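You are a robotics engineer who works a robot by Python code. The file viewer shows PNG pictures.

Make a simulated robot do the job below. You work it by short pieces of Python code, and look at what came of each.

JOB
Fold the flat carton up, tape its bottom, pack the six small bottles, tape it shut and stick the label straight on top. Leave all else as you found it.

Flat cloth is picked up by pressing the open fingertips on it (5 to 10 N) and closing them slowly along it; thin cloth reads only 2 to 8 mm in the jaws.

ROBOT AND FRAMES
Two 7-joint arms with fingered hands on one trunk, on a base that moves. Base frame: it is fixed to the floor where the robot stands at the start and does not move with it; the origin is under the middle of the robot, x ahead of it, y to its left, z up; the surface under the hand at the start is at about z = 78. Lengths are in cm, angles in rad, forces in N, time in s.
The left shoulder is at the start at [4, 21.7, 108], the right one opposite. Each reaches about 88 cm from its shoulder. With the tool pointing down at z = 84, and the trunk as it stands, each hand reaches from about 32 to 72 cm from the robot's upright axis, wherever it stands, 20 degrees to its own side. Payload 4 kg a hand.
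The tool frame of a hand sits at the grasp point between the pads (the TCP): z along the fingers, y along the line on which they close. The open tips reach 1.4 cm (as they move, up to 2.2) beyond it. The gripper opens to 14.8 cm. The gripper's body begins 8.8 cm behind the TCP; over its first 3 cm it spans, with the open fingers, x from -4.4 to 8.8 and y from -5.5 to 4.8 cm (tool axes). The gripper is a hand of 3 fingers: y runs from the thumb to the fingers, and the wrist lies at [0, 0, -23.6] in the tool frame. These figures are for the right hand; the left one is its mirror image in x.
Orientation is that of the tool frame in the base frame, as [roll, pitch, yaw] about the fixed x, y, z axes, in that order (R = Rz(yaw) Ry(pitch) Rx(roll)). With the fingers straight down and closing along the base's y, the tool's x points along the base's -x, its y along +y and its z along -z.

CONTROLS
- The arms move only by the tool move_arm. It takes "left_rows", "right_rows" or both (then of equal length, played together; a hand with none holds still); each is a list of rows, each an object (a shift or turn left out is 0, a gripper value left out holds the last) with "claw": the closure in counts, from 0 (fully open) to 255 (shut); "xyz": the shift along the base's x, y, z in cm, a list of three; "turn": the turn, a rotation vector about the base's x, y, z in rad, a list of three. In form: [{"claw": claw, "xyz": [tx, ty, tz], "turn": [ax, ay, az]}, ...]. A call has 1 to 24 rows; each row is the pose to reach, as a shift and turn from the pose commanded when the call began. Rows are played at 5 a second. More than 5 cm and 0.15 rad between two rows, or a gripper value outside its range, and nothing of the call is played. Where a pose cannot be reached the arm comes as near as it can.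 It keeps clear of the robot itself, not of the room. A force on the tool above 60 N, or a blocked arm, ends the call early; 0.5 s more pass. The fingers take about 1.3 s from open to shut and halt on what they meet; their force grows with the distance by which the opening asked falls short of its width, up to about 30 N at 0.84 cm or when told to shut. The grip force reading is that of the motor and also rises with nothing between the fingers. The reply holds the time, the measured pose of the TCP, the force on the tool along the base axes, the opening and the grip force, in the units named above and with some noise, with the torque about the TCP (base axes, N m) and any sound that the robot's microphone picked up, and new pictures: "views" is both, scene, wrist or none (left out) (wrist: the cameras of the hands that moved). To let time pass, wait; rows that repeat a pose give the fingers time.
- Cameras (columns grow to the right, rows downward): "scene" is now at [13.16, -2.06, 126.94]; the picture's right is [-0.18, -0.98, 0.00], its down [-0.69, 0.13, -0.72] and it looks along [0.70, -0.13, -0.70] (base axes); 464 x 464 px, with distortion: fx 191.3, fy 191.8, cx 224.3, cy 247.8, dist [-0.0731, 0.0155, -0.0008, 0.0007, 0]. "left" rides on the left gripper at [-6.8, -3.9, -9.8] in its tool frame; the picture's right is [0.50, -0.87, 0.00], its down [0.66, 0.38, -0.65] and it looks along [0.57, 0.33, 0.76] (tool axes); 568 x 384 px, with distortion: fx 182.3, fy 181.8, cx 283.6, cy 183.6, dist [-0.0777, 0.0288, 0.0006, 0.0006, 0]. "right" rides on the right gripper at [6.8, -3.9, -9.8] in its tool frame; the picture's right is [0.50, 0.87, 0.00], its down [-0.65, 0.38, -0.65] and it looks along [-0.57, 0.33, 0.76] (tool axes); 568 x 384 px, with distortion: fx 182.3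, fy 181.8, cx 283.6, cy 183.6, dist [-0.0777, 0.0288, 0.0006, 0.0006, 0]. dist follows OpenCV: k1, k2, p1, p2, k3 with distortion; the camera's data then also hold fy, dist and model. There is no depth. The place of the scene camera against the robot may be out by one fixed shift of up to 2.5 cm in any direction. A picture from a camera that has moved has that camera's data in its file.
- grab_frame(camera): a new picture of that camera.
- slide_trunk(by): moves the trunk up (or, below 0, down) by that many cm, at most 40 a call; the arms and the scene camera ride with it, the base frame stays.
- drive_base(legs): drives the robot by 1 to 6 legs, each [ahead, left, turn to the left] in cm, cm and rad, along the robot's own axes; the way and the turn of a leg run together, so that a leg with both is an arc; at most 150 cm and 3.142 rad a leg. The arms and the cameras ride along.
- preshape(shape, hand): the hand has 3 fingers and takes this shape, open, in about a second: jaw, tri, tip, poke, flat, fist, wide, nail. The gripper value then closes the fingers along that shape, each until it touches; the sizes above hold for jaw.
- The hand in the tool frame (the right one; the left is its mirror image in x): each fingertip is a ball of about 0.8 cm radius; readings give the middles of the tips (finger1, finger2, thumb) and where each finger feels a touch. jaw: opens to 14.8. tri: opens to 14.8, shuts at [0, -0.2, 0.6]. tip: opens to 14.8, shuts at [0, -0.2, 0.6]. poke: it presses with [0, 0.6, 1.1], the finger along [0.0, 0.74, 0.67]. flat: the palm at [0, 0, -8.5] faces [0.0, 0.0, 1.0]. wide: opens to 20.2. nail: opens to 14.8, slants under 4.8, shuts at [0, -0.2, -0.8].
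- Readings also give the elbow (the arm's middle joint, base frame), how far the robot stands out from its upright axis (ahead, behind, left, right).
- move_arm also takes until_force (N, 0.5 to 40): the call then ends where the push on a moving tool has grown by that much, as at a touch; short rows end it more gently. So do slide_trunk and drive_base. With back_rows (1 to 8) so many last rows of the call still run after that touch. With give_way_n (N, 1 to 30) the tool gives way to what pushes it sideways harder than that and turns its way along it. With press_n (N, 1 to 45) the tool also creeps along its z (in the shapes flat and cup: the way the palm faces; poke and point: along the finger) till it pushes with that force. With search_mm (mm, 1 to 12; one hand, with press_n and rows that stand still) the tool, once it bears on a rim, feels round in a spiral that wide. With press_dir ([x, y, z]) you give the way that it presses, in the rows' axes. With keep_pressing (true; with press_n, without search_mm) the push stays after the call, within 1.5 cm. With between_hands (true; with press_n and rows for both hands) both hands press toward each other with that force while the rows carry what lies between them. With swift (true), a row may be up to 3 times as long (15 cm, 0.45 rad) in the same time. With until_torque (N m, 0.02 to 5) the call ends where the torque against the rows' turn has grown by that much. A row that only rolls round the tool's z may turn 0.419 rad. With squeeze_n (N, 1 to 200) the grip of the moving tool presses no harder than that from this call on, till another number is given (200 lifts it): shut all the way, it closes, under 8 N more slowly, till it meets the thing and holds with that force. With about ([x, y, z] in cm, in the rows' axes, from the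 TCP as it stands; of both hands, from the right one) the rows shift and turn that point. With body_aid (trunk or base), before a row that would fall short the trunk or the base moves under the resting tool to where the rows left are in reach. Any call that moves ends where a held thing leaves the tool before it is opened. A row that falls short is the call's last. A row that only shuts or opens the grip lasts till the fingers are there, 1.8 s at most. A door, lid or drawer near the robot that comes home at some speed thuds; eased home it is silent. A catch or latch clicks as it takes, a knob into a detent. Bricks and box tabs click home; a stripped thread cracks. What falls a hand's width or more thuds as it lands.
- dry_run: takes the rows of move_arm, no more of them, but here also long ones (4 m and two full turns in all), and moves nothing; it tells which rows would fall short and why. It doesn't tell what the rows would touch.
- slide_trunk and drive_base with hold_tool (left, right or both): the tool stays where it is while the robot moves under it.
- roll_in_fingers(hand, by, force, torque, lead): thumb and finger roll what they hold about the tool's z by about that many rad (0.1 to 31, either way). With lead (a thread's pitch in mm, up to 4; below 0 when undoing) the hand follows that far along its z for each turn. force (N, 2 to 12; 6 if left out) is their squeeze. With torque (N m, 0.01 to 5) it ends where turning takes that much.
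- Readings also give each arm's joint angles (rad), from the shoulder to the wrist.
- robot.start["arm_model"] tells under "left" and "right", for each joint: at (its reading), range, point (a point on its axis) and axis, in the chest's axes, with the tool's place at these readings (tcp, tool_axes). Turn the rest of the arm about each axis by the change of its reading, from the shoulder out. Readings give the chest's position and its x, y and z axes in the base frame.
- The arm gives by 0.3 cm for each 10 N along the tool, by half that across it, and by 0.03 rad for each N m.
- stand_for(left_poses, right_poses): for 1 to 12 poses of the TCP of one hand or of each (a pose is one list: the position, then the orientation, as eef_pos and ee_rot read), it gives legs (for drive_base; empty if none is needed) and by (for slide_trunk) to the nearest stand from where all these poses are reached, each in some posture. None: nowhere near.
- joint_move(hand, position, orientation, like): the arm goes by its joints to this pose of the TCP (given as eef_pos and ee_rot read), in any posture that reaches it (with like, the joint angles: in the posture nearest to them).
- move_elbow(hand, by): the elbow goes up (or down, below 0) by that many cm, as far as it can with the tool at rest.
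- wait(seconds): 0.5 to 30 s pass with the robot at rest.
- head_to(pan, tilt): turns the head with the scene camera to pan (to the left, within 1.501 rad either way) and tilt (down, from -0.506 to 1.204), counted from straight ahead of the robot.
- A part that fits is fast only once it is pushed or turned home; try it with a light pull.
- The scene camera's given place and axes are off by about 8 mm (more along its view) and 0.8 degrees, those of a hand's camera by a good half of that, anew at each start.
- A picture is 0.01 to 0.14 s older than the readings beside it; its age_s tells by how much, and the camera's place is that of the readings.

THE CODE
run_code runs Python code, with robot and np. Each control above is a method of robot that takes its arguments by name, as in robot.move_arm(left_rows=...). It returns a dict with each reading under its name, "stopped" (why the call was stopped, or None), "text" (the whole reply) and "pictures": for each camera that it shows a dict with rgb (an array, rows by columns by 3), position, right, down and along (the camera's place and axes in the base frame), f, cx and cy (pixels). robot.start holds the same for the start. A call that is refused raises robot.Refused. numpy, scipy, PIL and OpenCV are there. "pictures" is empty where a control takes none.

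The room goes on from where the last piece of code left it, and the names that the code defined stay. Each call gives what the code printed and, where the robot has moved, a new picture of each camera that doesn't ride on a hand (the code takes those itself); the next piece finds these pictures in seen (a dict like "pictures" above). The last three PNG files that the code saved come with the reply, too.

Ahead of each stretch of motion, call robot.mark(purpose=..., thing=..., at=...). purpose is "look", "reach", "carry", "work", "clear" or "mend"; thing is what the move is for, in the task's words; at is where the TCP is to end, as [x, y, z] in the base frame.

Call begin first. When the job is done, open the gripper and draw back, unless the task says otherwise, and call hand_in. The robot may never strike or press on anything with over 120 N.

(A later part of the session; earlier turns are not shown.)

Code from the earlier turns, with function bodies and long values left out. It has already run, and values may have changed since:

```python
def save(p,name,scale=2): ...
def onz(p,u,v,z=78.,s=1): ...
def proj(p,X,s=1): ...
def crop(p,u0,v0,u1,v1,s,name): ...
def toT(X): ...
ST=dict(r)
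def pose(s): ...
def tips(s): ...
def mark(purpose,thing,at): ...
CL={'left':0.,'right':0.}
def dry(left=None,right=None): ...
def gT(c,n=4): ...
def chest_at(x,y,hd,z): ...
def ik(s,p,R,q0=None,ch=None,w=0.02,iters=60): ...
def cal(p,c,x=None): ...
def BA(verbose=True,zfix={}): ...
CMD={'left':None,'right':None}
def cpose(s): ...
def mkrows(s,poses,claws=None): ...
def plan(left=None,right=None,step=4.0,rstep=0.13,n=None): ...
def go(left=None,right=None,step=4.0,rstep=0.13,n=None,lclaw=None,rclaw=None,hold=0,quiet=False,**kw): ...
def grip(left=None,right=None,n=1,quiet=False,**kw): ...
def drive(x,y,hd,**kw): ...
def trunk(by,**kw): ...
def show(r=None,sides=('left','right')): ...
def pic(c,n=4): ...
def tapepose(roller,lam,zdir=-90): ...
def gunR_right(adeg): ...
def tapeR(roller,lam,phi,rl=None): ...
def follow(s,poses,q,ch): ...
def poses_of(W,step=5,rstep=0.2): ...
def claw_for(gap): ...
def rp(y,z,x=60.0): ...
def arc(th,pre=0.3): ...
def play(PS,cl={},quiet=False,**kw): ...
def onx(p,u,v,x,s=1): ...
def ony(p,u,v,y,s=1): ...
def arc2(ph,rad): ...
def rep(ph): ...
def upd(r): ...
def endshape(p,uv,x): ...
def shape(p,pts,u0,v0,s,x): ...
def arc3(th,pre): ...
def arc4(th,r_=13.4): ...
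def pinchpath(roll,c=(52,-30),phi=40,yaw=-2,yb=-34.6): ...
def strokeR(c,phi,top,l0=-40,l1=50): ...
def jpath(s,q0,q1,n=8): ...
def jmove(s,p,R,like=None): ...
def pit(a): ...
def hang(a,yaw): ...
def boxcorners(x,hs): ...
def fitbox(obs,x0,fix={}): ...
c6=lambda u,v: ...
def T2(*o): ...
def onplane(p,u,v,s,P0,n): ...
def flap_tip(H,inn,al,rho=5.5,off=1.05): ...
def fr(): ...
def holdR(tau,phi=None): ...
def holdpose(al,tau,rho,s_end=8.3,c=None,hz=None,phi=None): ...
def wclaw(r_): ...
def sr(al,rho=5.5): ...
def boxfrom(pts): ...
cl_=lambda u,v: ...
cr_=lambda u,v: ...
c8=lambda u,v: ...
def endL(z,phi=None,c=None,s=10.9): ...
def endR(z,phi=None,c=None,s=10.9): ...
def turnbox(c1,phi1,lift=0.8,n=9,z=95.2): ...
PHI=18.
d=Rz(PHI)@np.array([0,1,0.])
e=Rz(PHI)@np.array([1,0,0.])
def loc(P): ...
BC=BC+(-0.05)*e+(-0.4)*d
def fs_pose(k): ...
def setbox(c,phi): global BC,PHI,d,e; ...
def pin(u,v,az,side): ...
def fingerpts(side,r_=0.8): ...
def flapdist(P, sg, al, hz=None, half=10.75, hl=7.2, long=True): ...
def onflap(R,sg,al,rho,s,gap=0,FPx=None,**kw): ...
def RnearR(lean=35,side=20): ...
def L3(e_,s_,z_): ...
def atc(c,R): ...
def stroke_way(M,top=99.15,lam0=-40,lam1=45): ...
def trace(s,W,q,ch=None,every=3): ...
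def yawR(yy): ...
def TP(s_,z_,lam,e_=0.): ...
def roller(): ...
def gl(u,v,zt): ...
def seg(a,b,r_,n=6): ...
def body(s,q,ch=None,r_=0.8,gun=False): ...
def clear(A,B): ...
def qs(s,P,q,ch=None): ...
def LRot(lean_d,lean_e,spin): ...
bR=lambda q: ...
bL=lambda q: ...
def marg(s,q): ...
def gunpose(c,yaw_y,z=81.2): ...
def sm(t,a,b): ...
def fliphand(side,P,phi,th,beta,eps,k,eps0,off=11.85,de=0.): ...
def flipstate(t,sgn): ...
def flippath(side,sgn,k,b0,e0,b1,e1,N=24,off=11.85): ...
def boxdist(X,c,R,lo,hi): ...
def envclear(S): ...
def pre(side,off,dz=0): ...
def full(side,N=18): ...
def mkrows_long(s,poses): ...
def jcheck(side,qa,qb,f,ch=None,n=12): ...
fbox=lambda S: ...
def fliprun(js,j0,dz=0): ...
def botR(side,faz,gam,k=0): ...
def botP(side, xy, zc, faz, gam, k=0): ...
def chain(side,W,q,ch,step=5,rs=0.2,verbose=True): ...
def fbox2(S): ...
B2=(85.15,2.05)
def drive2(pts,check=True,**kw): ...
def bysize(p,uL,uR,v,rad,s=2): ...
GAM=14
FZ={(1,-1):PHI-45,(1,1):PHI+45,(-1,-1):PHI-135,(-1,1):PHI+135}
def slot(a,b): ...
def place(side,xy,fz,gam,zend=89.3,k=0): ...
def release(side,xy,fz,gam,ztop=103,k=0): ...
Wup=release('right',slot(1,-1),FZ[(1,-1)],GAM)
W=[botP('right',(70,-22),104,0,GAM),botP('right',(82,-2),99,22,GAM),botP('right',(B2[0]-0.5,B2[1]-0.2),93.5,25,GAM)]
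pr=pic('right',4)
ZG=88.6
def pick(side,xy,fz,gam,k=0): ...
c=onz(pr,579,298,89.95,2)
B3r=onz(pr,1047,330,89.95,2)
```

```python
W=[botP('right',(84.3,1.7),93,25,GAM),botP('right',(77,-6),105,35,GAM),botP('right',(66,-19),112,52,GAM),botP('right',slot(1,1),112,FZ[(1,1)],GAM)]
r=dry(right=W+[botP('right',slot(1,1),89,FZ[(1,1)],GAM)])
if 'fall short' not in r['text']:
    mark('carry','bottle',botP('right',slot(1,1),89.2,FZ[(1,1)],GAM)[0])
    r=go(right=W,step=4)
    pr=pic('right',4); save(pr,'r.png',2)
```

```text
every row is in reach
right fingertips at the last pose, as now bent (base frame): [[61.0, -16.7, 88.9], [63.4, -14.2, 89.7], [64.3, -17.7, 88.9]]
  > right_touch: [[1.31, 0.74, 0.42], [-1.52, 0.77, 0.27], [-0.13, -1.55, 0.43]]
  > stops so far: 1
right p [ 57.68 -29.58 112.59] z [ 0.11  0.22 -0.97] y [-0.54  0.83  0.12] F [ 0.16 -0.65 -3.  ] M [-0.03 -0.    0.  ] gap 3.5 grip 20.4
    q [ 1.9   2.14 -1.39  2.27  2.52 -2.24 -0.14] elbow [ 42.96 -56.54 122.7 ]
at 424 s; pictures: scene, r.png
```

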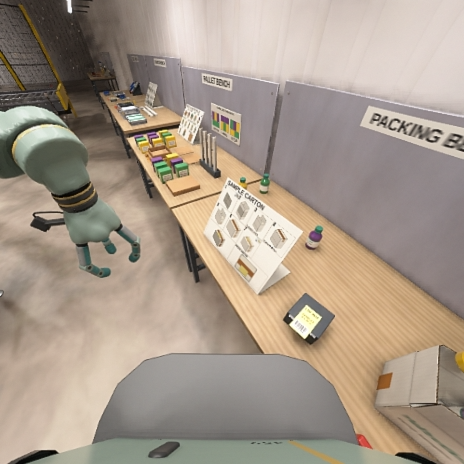

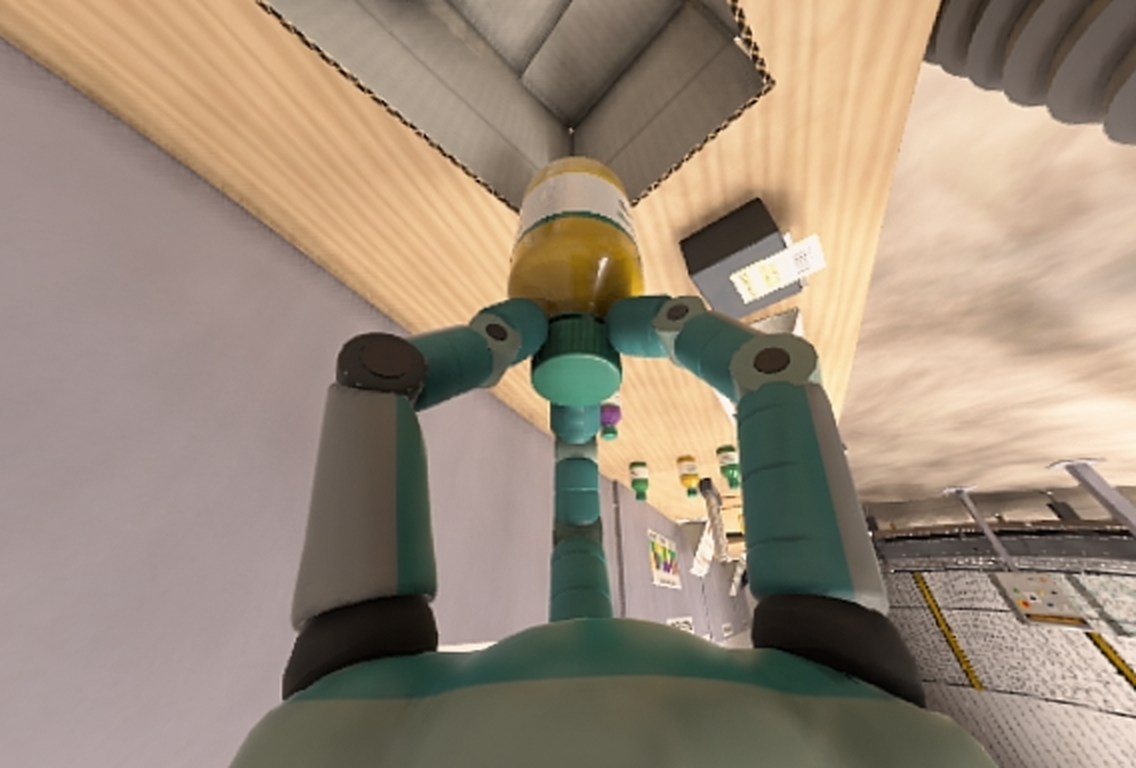

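```python
for nm,uv,z in (('corner',(571,125),78.7),('far flap',(258,2),99.2),('far flap',(518,210),99.2),('left flap',(634,203),99.2),('left flap',(772,85),99.2),('near flap',(733,3),99.2),('inner tip',(521,77),79)): print(nm,loc(onz(pr,*uv,z,2)))
p,R=pose('right'); print(loc(p+R@np.array([0,0,.6])))
for nm,uv in (('B4',(640,496)),('B5',(692,491)),('B6',(735,484))): print(nm,onz(pr,*uv,89.95,2))
CMD['right']=None
r=place('right',slot(1,1),FZ[(1,1)],GAM)
pr=pic('right',3); save(pr,'r.png',2)
```

```text
corner [ 6.31  9.83 78.7 ]
far flap [ 7.04 -8.33 99.2 ]
far flap [ 6.88  5.43 99.2 ]
left flap [ 1.48 10.2  99.2 ]
left flap [-7.15  9.91 99.2 ]
near flap [-7.05  5.8  99.2 ]
inner tip [ 6.58  3.44 79.  ]
[  2.97   6.38 112.01]
B4 [85.14 67.99 89.95]
B5 [70.4  70.9  89.95]
B6 [58.43 70.59 89.95]
before [-0.5 -0.9 -3. ]
STOPPED: stopped in row 6 (right hand): the force on the tool changed by as much as was asked; the commanded pose now lies on the row's line, as far along as the tool got
  > right_touch: [[1.25, 0.76, 0.4], [-1.47, 0.76, 0.25], [-0.05, -1.61, 0.37]]
  > stops so far: 1
  > stopped in row 6 (right hand): the force on the tool changed by as much as was asked; the commanded pose now lies on the row's line, as far along as the tool got
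right p [ 58.   -29.21  89.92] z [ 0.11  0.22 -0.97] y [-0.55  0.83  0.12] F [-1.02  0.02 -0.7 ] M [-0.04  0.02  0.  ] gap 3.48 grip 19.5
    q [ 2.26  2.4  -2.24  2.18  1.67 -1.79 -0.63] elbow [ 37.03 -55.54 109.89]
tips at [ 3.38  6.64 89.34]
at 428 s; pictures: scene, r.png
```

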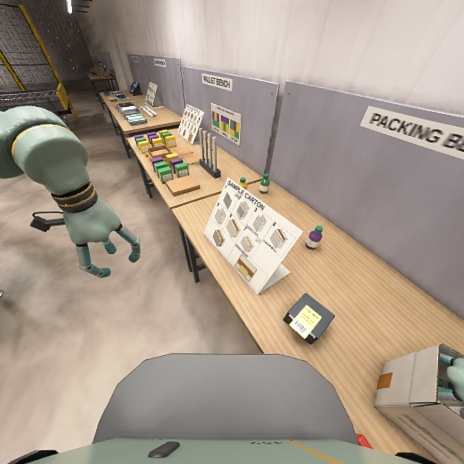

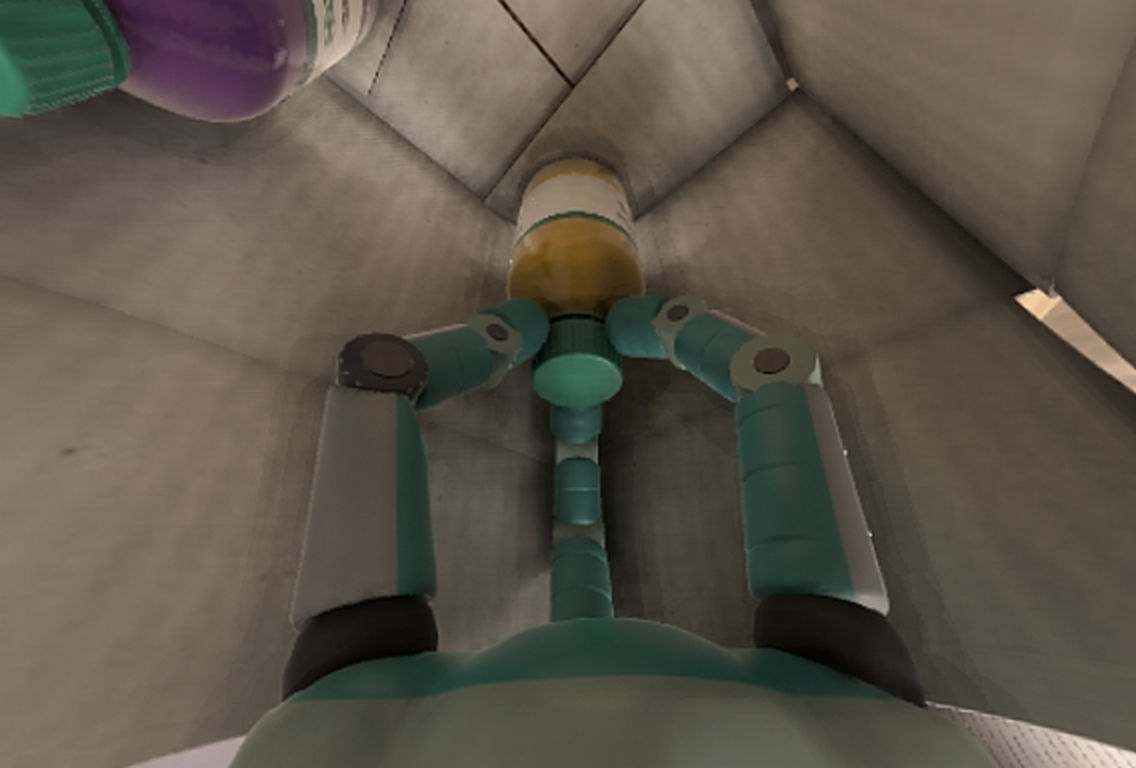

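```python
mark('clear','bottle',pose('right')[0]+[0,0,13])
Wup=release('right',slot(1,1),FZ[(1,1)],GAM)
r=go(right=Wup,step=2.6,quiet=True)
pr=pic('right',3); save(pr,'c.png',2)
mark('reach','bottle',[85.2,69.5,89])
r=go(right=[botP('right',(66,-22),105,45,GAM),botP('right',(77,-14),102,18,GAM)],step=4.2,rclaw=150)
print(ST['right_elbow'],ST['stands out'] if 'stands out' in ST else None)
r=drive2([(2.2,59.5,60)])
ps=pic('scene',4); save(ps,'s.png',2); pr=pic('right',4); save(pr,'r.png',2)
```

```text
> stops so far: 1
right p [ 77.12 -13.92 102.37] z [ 0.24  0.07 -0.97] y [0.2  0.97 0.12] F [0.  0.  0.1] M [-0.01 -0.03  0.  ] gap 6.15 grip 0.0
    q [ 1.77  1.51 -1.85  1.62  1.85 -1.58  0.3 ] elbow [ 57.3  -40.17 127.85]
[64.56, -26.99, 127.85] [46.9, 27.6, 55.2, 66.8]
max Tx on the way 2.5
base [ 1.75 58.88] 60.47569527605839 None
at 439 s; pictures: scene, c.png, s.png, r.png
```

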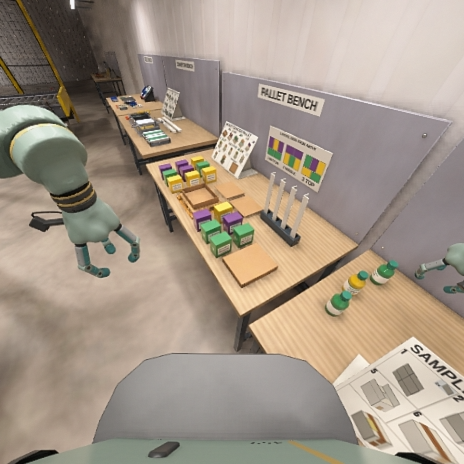

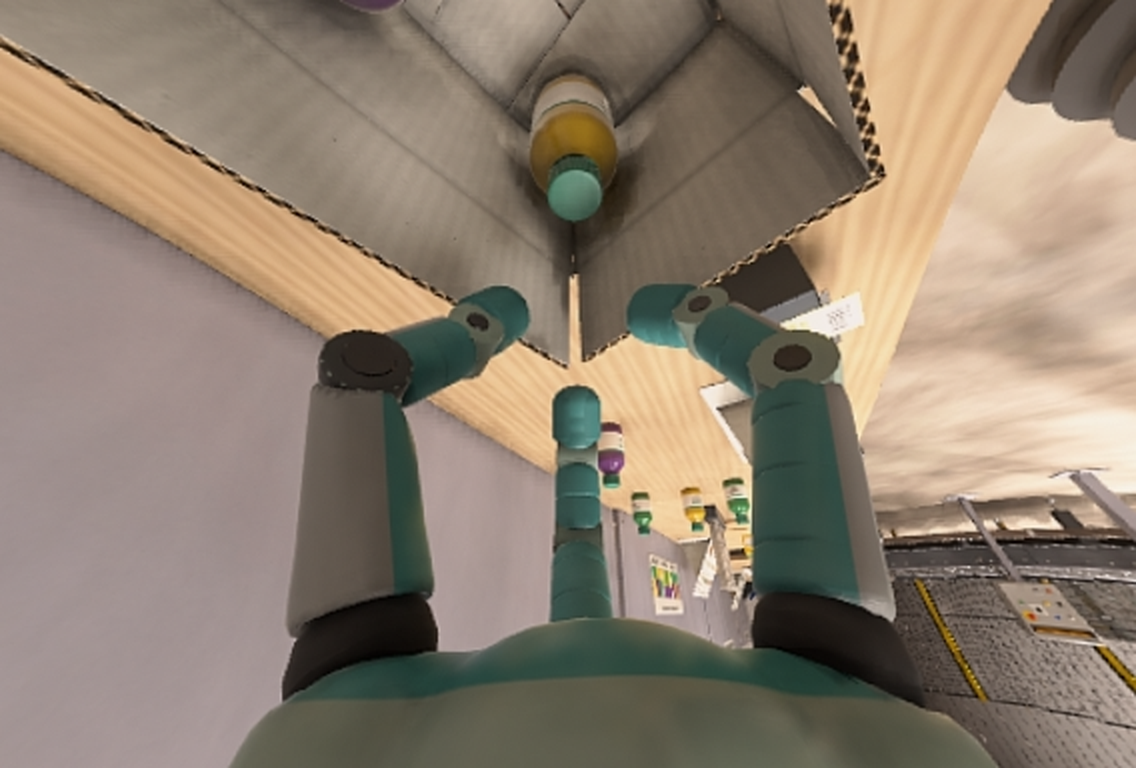

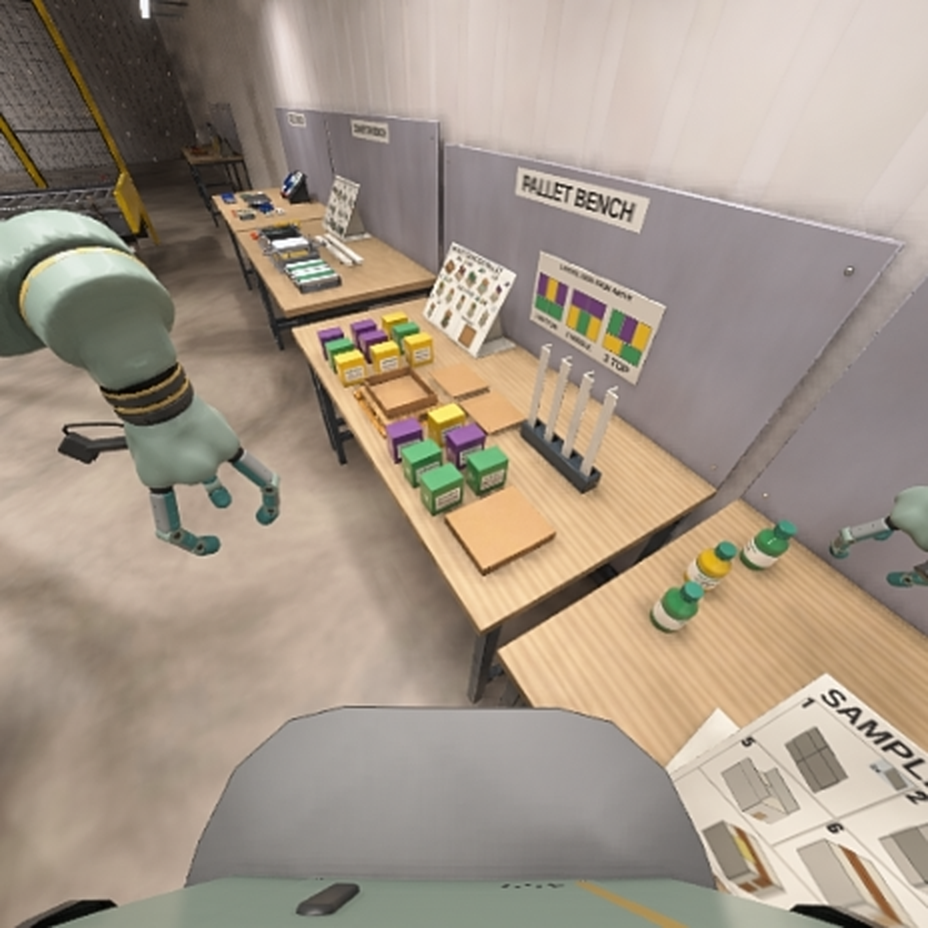

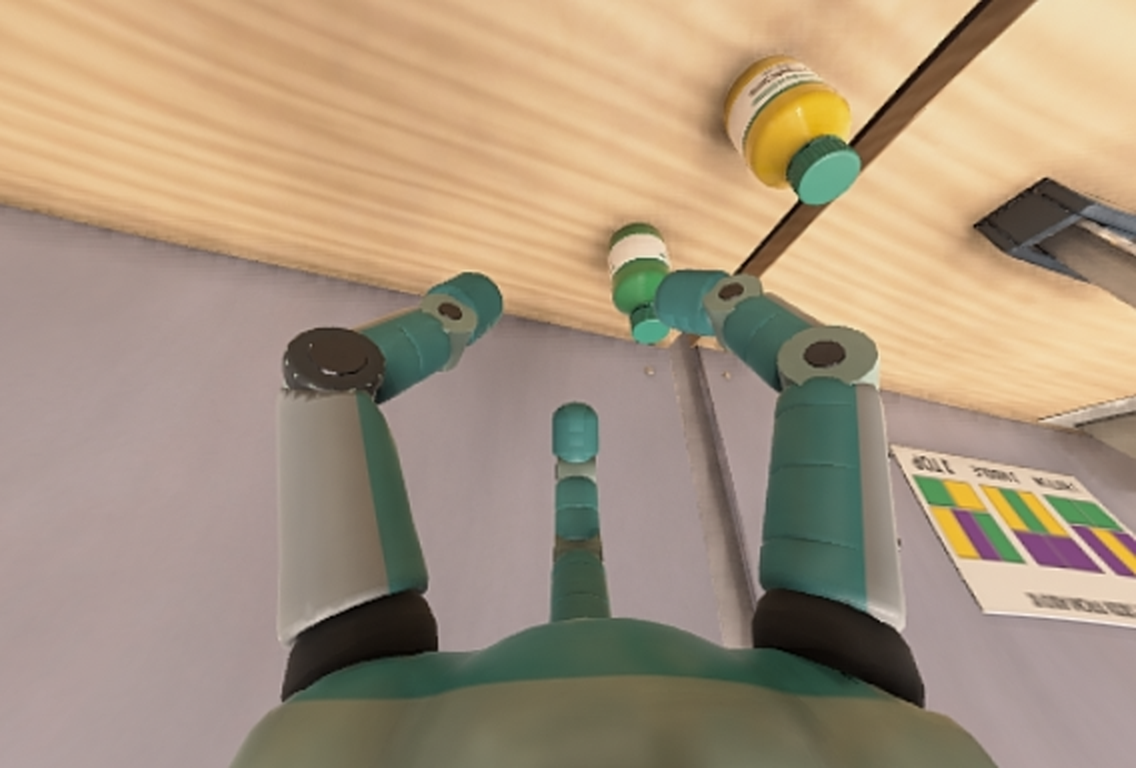

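```python
b4=T2((pr,651,331,2),(ps,789,528,2)); b5=T2((pr,830,176,2),(ps,729,549,2))
print(onz(pr,651,331,89.95,2),onz(pr,830,176,89.95,2),'B6',onz(ps,695,590,89.95,2),onz(ps,729,549,89.95,2))
B4=onz(pr,651,331,89.95,2)[:2]; B5=onz(pr,830,176,89.95,2)[:2]
W=[botP('right',B4+[-0.8,-0.3],93.5,16,GAM)]
r=dry(right=W+[botP('right',B4,ZG,16,GAM)])
if 'fall short' not in r['text']:
    r=go(right=W,step=4)
    pr=pic('right',4); save(pr,'r.png',2); print(proj(pr,np.array([[B4[0],B4[1],89.95]]),2))
```

```text
[86.23 74.88 89.76] [0.02 0.02]
[71.03 78.06 89.77] [0.01 0.01]
[86.02 74.73 89.95] [70.98 77.9  89.95] B6 [58.2  75.9  89.95] [70.84 78.05 89.95]
every row is in reach
right fingertips at the last pose, as now bent (base frame): [[64.8, 93.4, 88.2], [71.3, 93.1, 89.6], [68.0, 87.6, 88.2]]
  > stops so far: 1
right p [84.98 74.46 94.17] z [ 0.23  0.07 -0.97] y [0.22 0.97 0.12] F [-0.18 -0.37 -0.7 ] M [-0.   -0.02  0.03] gap 6.13 grip 0.0
    q [ 1.47  1.04 -1.82  0.84  1.97 -1.26 -0.09] elbow [ 58.99  54.82 125.01]
[[575.47 301.29]]
at 441 s; pictures: scene, r.png
```

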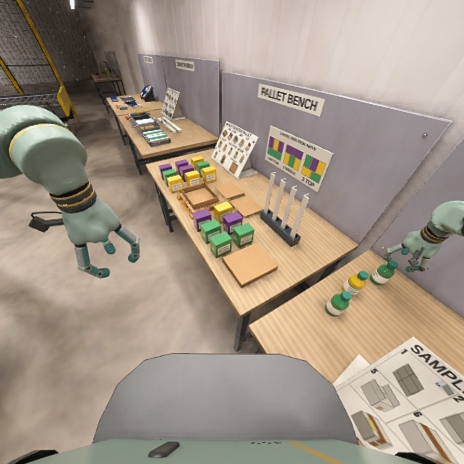

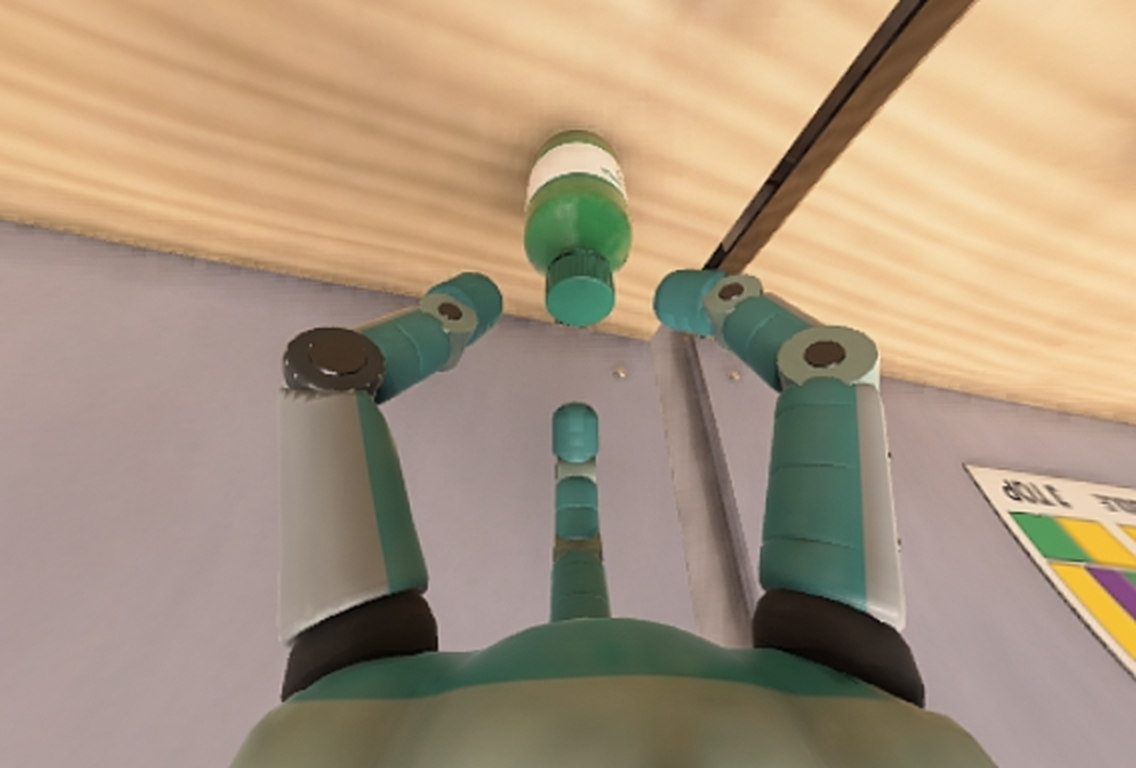

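```python
c=onz(pr,580,301,89.95,2); print(c)
r=pick('right',c[:2],16,GAM)
ok=ST['right_finger_gap']>3.2 and ST['right_gripper_force']>15; print(ok)
if ok:
    mark('carry','bottle',botP('right',slot(-1,-1),89.2,FZ[(-1,-1)],GAM)[0])
    W=[botP('right',c[:2]+[-0.7,-0.2],93,16,GAM),botP('right',(77,72),107,12,GAM),botP('right',(57,70),118,0,GAM)]
    r=dry(right=W)
    r=go(right=W,step=4.2)
```

```text
[85.95 74.92 89.95]
err [ 0.09 -0.07 -0.18]
  > left_mean force: [0.2, -0.08, 0.35]
  > right_mean force: [0.05, 0.07, 0.09]
  > right_touch: [[1.45, 0.74, 0.41], [-1.36, 0.85, 0.12], [0.13, -1.54, 0.37]]
  > stops so far: 1
right p [85.87 74.91 89.33] z [ 0.23  0.06 -0.97] y [0.23 0.97 0.12] F [0.12 0.08 0.3 ] M [-0.01  0.06 -0.03] gap 3.67 grip 20.3
    q [ 1.32  0.94 -1.76  0.62  2.01 -1.19 -0.23] elbow [ 58.3   58.29 121.36]
[[1.78, 0.98, 0.27], [-1.92, 1.0, 0.32], [0.02, -2.08, 0.41]] [88.81 89.54 88.68]
True
every row is in reach
right fingertips at the last pose, as now bent (base frame): [[39.4, 82.0, 118.0], [42.8, 80.9, 118.8], [40.1, 78.5, 117.9]]
  > right_touch: [[1.45, 0.65, 0.4], [-1.41, 0.78, 0.25], [0.13, -1.65, 0.33]]
  > stops so far: 1
right p [ 56.91  69.87 118.59] z [ 0.24 -0.   -0.97] y [0.49 0.87 0.12] F [-0.31 -0.03 -2.2 ] M [ 0.01 -0.03 -0.01] gap 3.66 grip 20.0
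    q [ 2.4   1.29 -2.02  2.17  2.53 -2.29  1.65] elbow [ 57.02  43.01 135.77]
at 449 s; pictures: scene
```

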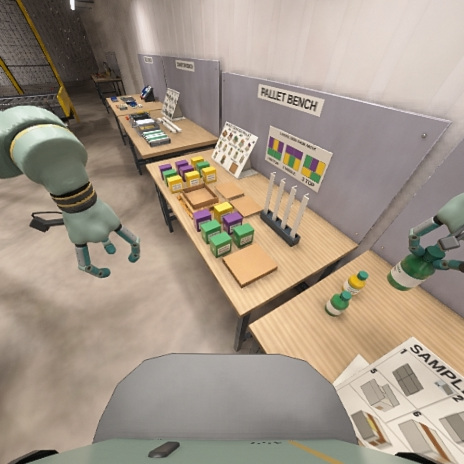

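```python
mark('reach','bottle',[B5[0],B5[1],89.5])
r=drive2([(1.75,58.9,-12)])
print(pose('left')[0],np.round(ST['left_joint angles'],2))
for fz in (-90,-40,0):
    W=[botP('left',(62,77),101,fz,0),botP('left',B5,94,fz,0),botP('left',B5,89,fz,0)]
    print(fz); chain('left',[pose('left')]+W,np.array(ST['left_joint angles']),None)
ch=chest_at(2,-34,0,128)
for a,fz in ((1,PHI+180-240),(1,PHI+180-360),(1,PHI+180-120),(-1,PHI),(-1,PHI-120)):
    W=[botP('left',(42,-12),118,-60,0),botP('left',slot(a,0),112,fz,0),botP('left',slot(a,0),89.6,fz,0)]
    print(a,fz); chain('left',W,ik('left',*W[0],np.array([2.3,.87,-2.1,2.1,-1.8,1.7,1.5]),ch)[0],ch)
```

```text
max Tx on the way 1.8
base [ 1.61 59.12] -12.404536264582323 None
[ 45.22  74.53 113.65] [ 2.27  0.87 -2.14  2.17 -1.69  1.6   1.35]
-90
   [ 62.  77. 102.] [ 1.88  0.71 -2.2   1.48 -1.68  1.4   0.98] elb [ 43.  95. 135.] err 0.0 0.36
   [71. 78. 95.] [ 1.61  0.49 -2.16  0.82 -1.54  1.41  0.57] elb [ 46.  87. 127.] err 0.0 0.36
   [71. 78. 90.] [ 1.5   0.45 -2.13  0.71 -1.52  1.35  0.54] elb [ 46.  85. 124.] err 0.0 0.36
-40
   [ 62.  77. 102.] [ 1.86  0.72 -2.17  1.48 -1.71  1.42  1.85] elb [ 43.  95. 134.] err 0.0 0.38
   [71. 78. 95.] [ 1.6   0.5  -2.12  0.82 -1.57  1.42  1.44] elb [ 46.  87. 127.] err 0.0 0.38
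   [71. 78. 90.] [ 1.49  0.46 -2.1   0.71 -1.55  1.36  1.41] elb [ 46.  85. 123.] err 0.0 0.38
0
   [ 62.  77. 102.] [ 1.84  0.73 -2.13  1.48 -1.74  1.45  2.54] elb [ 43.  95. 134.] err 0.0 0.39
   [71. 78. 95.] [ 1.59  0.5  -2.09  0.82 -1.6   1.44  2.14] elb [ 46.  87. 127.] err 0.0 0.39
   [71. 78. 90.] [ 1.48  0.46 -2.07  0.71 -1.59  1.37  2.11] elb [ 46.  86. 123.] err 0.0 0.39
1 -42.599999999999994
   [ 60. -35. 113.] [ 1.9  -0.   -1.98  1.01 -1.59  1.71  1.74] elb [ 41. -15. 139.] err 0.0 0.4
   [ 60. -35.  90.] [ 1.5  -0.04 -2.05  0.91 -1.71  1.37  1.89] elb [ 42. -17. 124.] err 0.0 0.36
1 -162.6
   [ 60. -35. 113.] [ 1.91 -0.01 -2.    1.01 -1.57  1.69 -0.36] elb [ 41. -15. 139.] err 0.0 0.4
   [ 60. -35.  90.] [ 1.51 -0.05 -2.07  0.91 -1.69  1.35 -0.21] elb [ 42. -17. 124.] err 0.0 0.35
1 77.4
   [ 60. -35. 113.] [ 1.71 -0.27 -1.37  0.22 -2.6   2.45  2.88] elb [ 40. -25. 134.] err 6.5 0.12
   [ 60. -35.  90.] [ 1.33 -0.22 -1.16  0.22 -2.6   1.99  2.88] elb [ 40. -23. 121.] err 6.5 0.12
-1 17.4
   [ 54. -38. 113.] [ 1.52  0.04 -1.2   1.32 -2.68  2.46  2.68] elb [ 42. -14. 127.] err 0.0 0.08
   [ 54. -38.  90.] [ 1.09  0.03 -1.24  1.24 -2.83  2.08  2.79] elb [ 39. -14. 112.] err 0.0 0.03
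-1 -102.6
   [ 54. -38. 113.] [ 1.95  0.04 -1.93  1.32 -1.59  1.62  0.97] elb [ 40. -14. 141.] err 0.0 0.44
   [ 54. -38.  90.] [ 1.55 -0.01 -2.07  1.24 -1.78  1.29  1.16] elb [ 42. -15. 126.] err 0.0 0.39
at 453 s; pictures: scene
```

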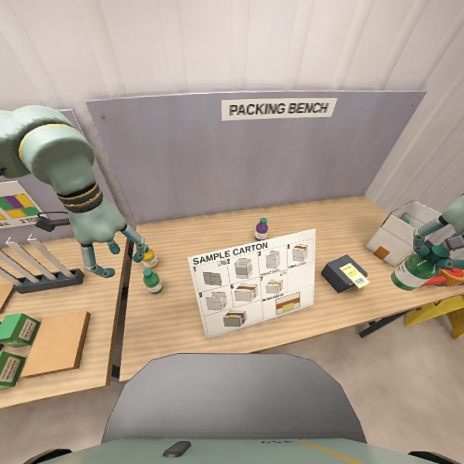

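```python
W=[botP('left',(62,77),101,-75,0),botP('left',B5,94,-65,0)]
r=go(left=W,step=4.2,lclaw=wclaw(3.8))
pl=pic('left',4); save(pl,'l.png',2); print(proj(pl,np.array([[B5[0],B5[1],89.95]]),2))
```

```text
> right_touch: [[1.49, 0.69, 0.47], [-1.43, 0.78, 0.25], [0.2, -1.61, 0.39]]
  > stops so far: 1
left p [71.02 78.1  94.57] z [-0. -0. -1.] y [-0.57 -0.82  0.  ] F [ 0.12  0.08 -0.7 ] M [ 0.03  0.   -0.01] gap 6.0 grip 0.0
    q [ 1.61  0.52 -2.11  0.86 -1.59  1.42  1.02] elbow [ 45.82  87.9  127.42]
[[562.08 296.81]]
at 456 s; pictures: scene, l.png
```

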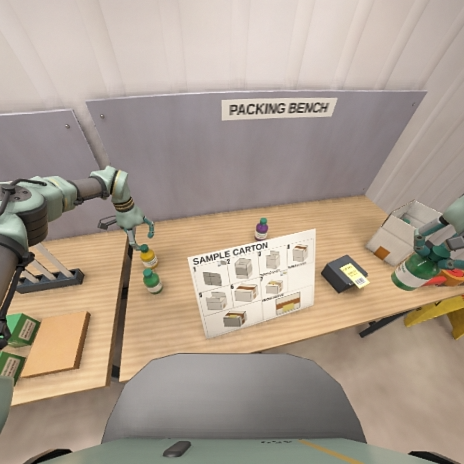

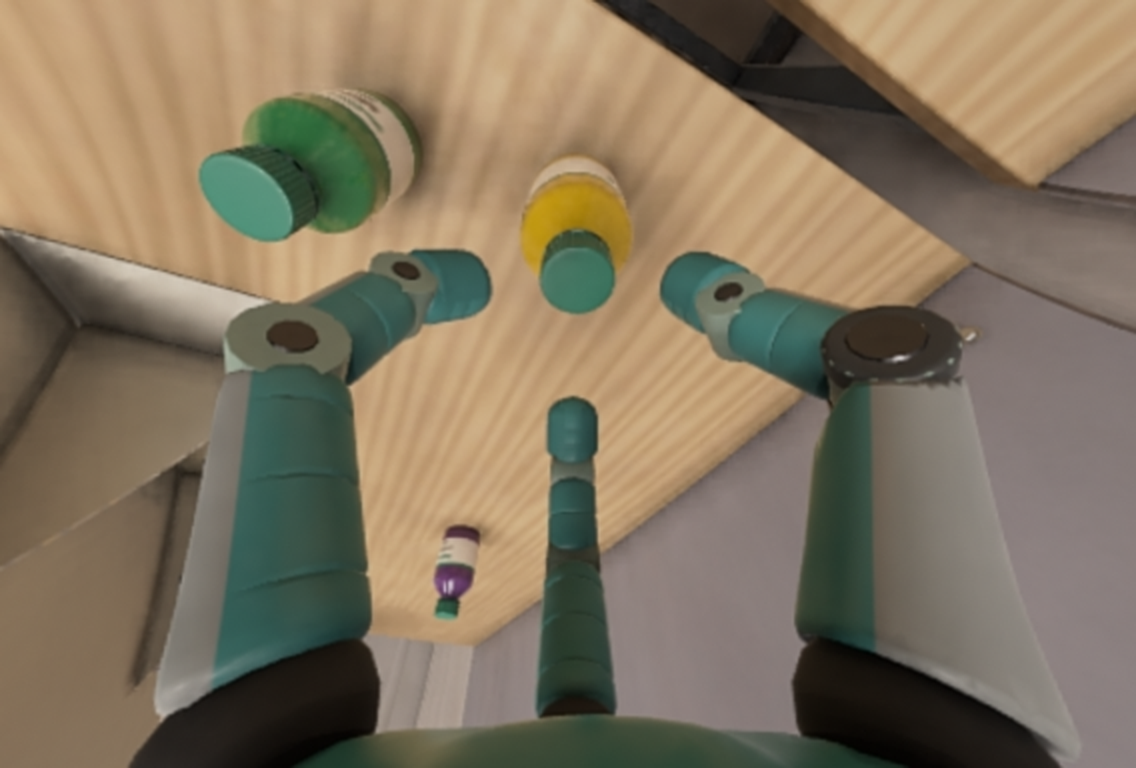

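```python
print(proj(pl,tips('left'),2))
print(onz(pl,577,279,89.95,2),bysize(pl,540,615,275,1.525),'B6',onz(pl,246,196,89.95,2))
ps=pic('scene',4); crop(ps,130,230,180,300,12,'s.png')
```

```text
[[457.9  302.85]
 [563.33 423.59]
 [669.46 305.48]]
[71.19 78.93 89.95] [71.12 79.11 89.96] B6 [58.65 76.87 89.95]
at 456 s; pictures: s.png
```

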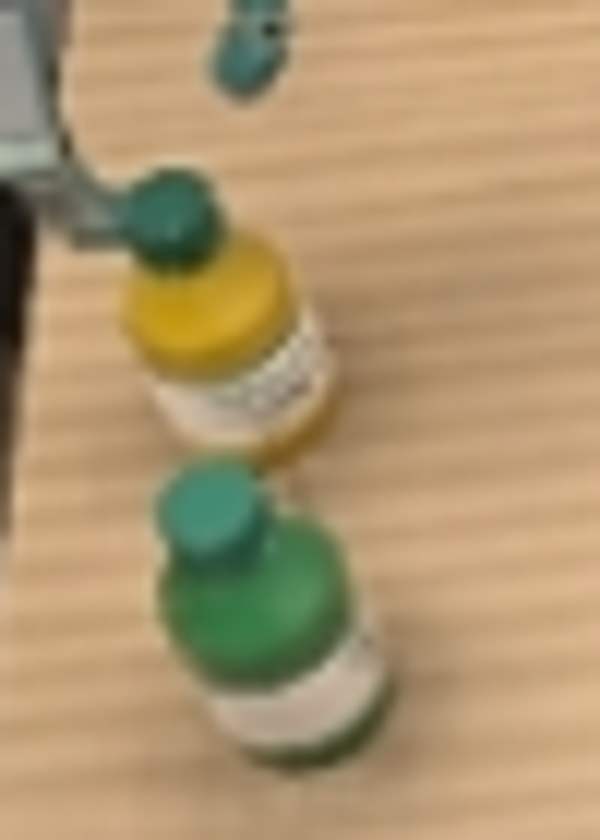

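```python
c=onz(pl,577-11,279+13,89.95,2); print(c); B6=onz(pl,246-11,196+13,89.95,2)[:2]; print(B6)
r=pick('left',c[:2],-65,0)
pl=pic('left',3); save(pl,'l.png',2)
```

```text
[71.04 78.19 89.95]
[58.21 76.16]
err [ 0.12 -0.03  0.05]
  > left_mean force: [0.13, -0.57, -0.25]
  > left_touch: [[-1.29, 0.84, 0.27], [1.29, 0.75, 0.42], [0.12, -1.78, 0.39]]
  > right_mean force: [0.09, -0.14, -2.49]
  > right_touch: [[1.32, 0.66, 0.42], [-1.4, 0.78, 0.24], [0.1, -1.65, 0.39]]
  > stops so far: 1
left p [71.17 78.19 89.53] z [-0. -0. -1.] y [-0.57 -0.82  0.  ] F [-0.32 -0.54  0.7 ] M [ 0.03  0.03 -0.03] gap 3.63 grip 13.9
    q [ 1.5   0.49 -2.09  0.77 -1.58  1.35  1.  ] elbow [ 45.8   86.5  124.02]
[[-1.8, 0.98, 0.29], [1.77, 1.13, 0.45], [-0.05, -2.25, 0.44]] [89.25 89.08 89.08]
at 459 s; pictures: scene, l.png
```

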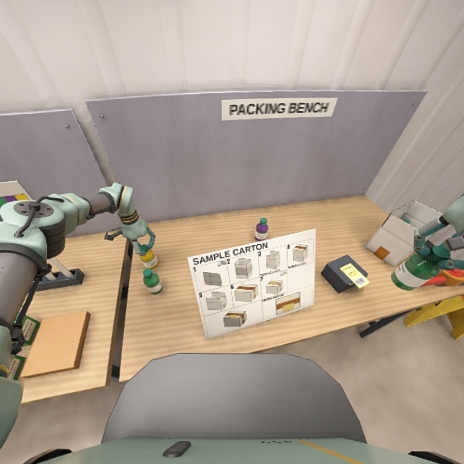

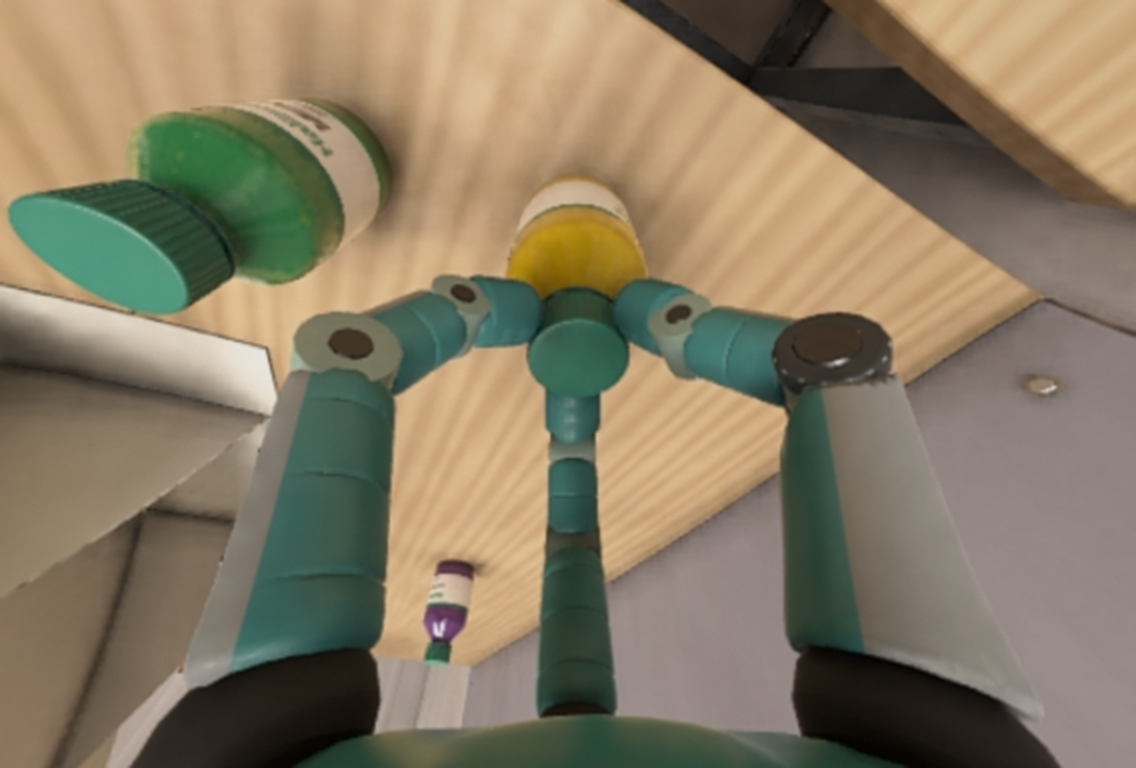

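```python
mark('carry','bottles',botP('left',slot(1,0),89.6,PHI-60,0)[0])
W=[botP('left',c[:2]+[-0.5,0],94,-65,0),botP('left',(66,78),106,-62,0),botP('left',(52,73),118,-60,0)]
r=go(left=W,step=4.2)
r=drive2([(1.6,-33,0)])
show(r,['left','right'])
ps=pic('scene',4); save(ps,'s.png',2)
```

```text
> left_touch: [[-1.15, 0.71, 0.34], [1.44, 0.84, 0.44], [0.14, -1.72, 0.41]]
  > right_touch: [[1.45, 0.63, 0.46], [-1.37, 0.8, 0.3], [0.12, -1.64, 0.4]]
  > stops so far: 1
left p [ 52.06  72.79 118.62] z [ 0.  0. -1.] y [-0.5  -0.87 -0.  ] F [-0.66  0.25 -2.6 ] M [ 0.02 -0.02  0.02] gap 3.59 grip 19.8
    q [ 2.26  0.76 -2.09  1.84 -1.64  1.74  1.65] elbow [ 37.55  97.   144.42]
max Tx on the way 1.6
base [  1.65 -32.89] 0.20053522829578832 None
  > left_touch: [[-1.2, 0.78, 0.35], [1.38, 0.8, 0.4], [0.04, -1.54, 0.38]]
  > right_touch: [[1.45, 0.66, 0.31], [-1.42, 0.78, 0.31], [0.1, -1.55, 0.45]]
  > stops so far: 1
left p [ 48.06  -8.82 118.56] z [ 0.  0. -1.] y [-0.31 -0.95 -0.  ] F [ 0.36 -0.69 -2.1 ] M [ 0.    0.01 -0.04] gap 3.59 grip 20.6
    q [ 2.26  0.76 -2.09  1.84 -1.64  1.74  1.65] elbow [ 28.65  11.91 144.41]
right p [ 38.49 -75.45 118.66] z [ 0.12 -0.21 -0.97] y [0.99 0.   0.12] F [-0.78  0.17 -3.3 ] M [0.02 0.01 0.01] gap 3.6 grip 20.3
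    q [ 2.4   1.29 -2.02  2.17  2.54 -2.29  1.65] elbow [ 15.21 -89.28 135.95]
at 468 s; pictures: scene, s.png
```

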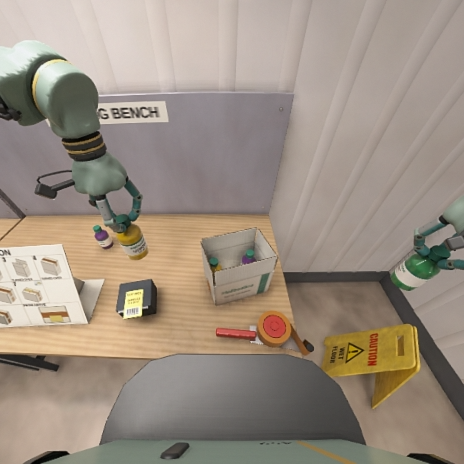

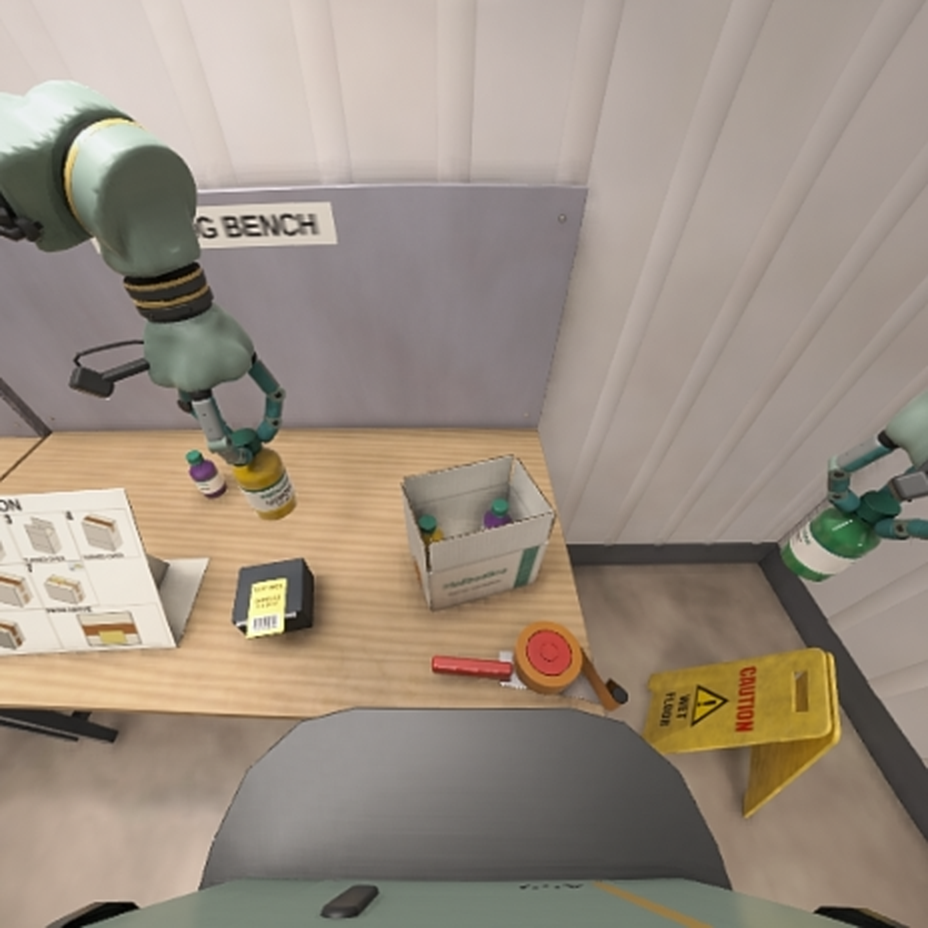

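```python
print([loc(onz(ps,*uv,90.6,2)) for uv in ((427,522),(501,505))])
W=[botP('left',(56,-24),115,PHI-62,0),botP('left',slot(1,0),112,PHI-60,0)]
mark('carry','bottle',botP('left',slot(1,0),89.8,PHI-60,0)[0])
r=go(left=W,step=4.2)
pl=pic('left',4); save(pl,'l.png',2); ps=pic('scene',4); crop(ps,190,190,290,310,8,'s.png')
```

```text
[array([ 3.47,  7.18, 90.6 ]), array([ 3.26, -7.41, 90.6 ])]
  > left_touch: [[-1.15, 0.78, 0.31], [1.41, 0.79, 0.45], [0.09, -1.77, 0.38]]
  > right_touch: [[1.34, 0.69, 0.34], [-1.45, 0.74, 0.31], [0.1, -1.58, 0.42]]
  > stops so far: 1
left p [ 59.81 -35.19 112.54] z [ 0.  0. -1.] y [-0.22 -0.98 -0.  ] F [ 0.05 -0.22 -2.9 ] M [-0.05  0.01  0.02] gap 3.6 grip 20.2
    q [ 1.92 -0.01 -1.97  1.03 -1.59  1.71  1.76] elbow [ 40.36 -14.43 138.85]
at 470 s; pictures: scene, l.png, s.png
```

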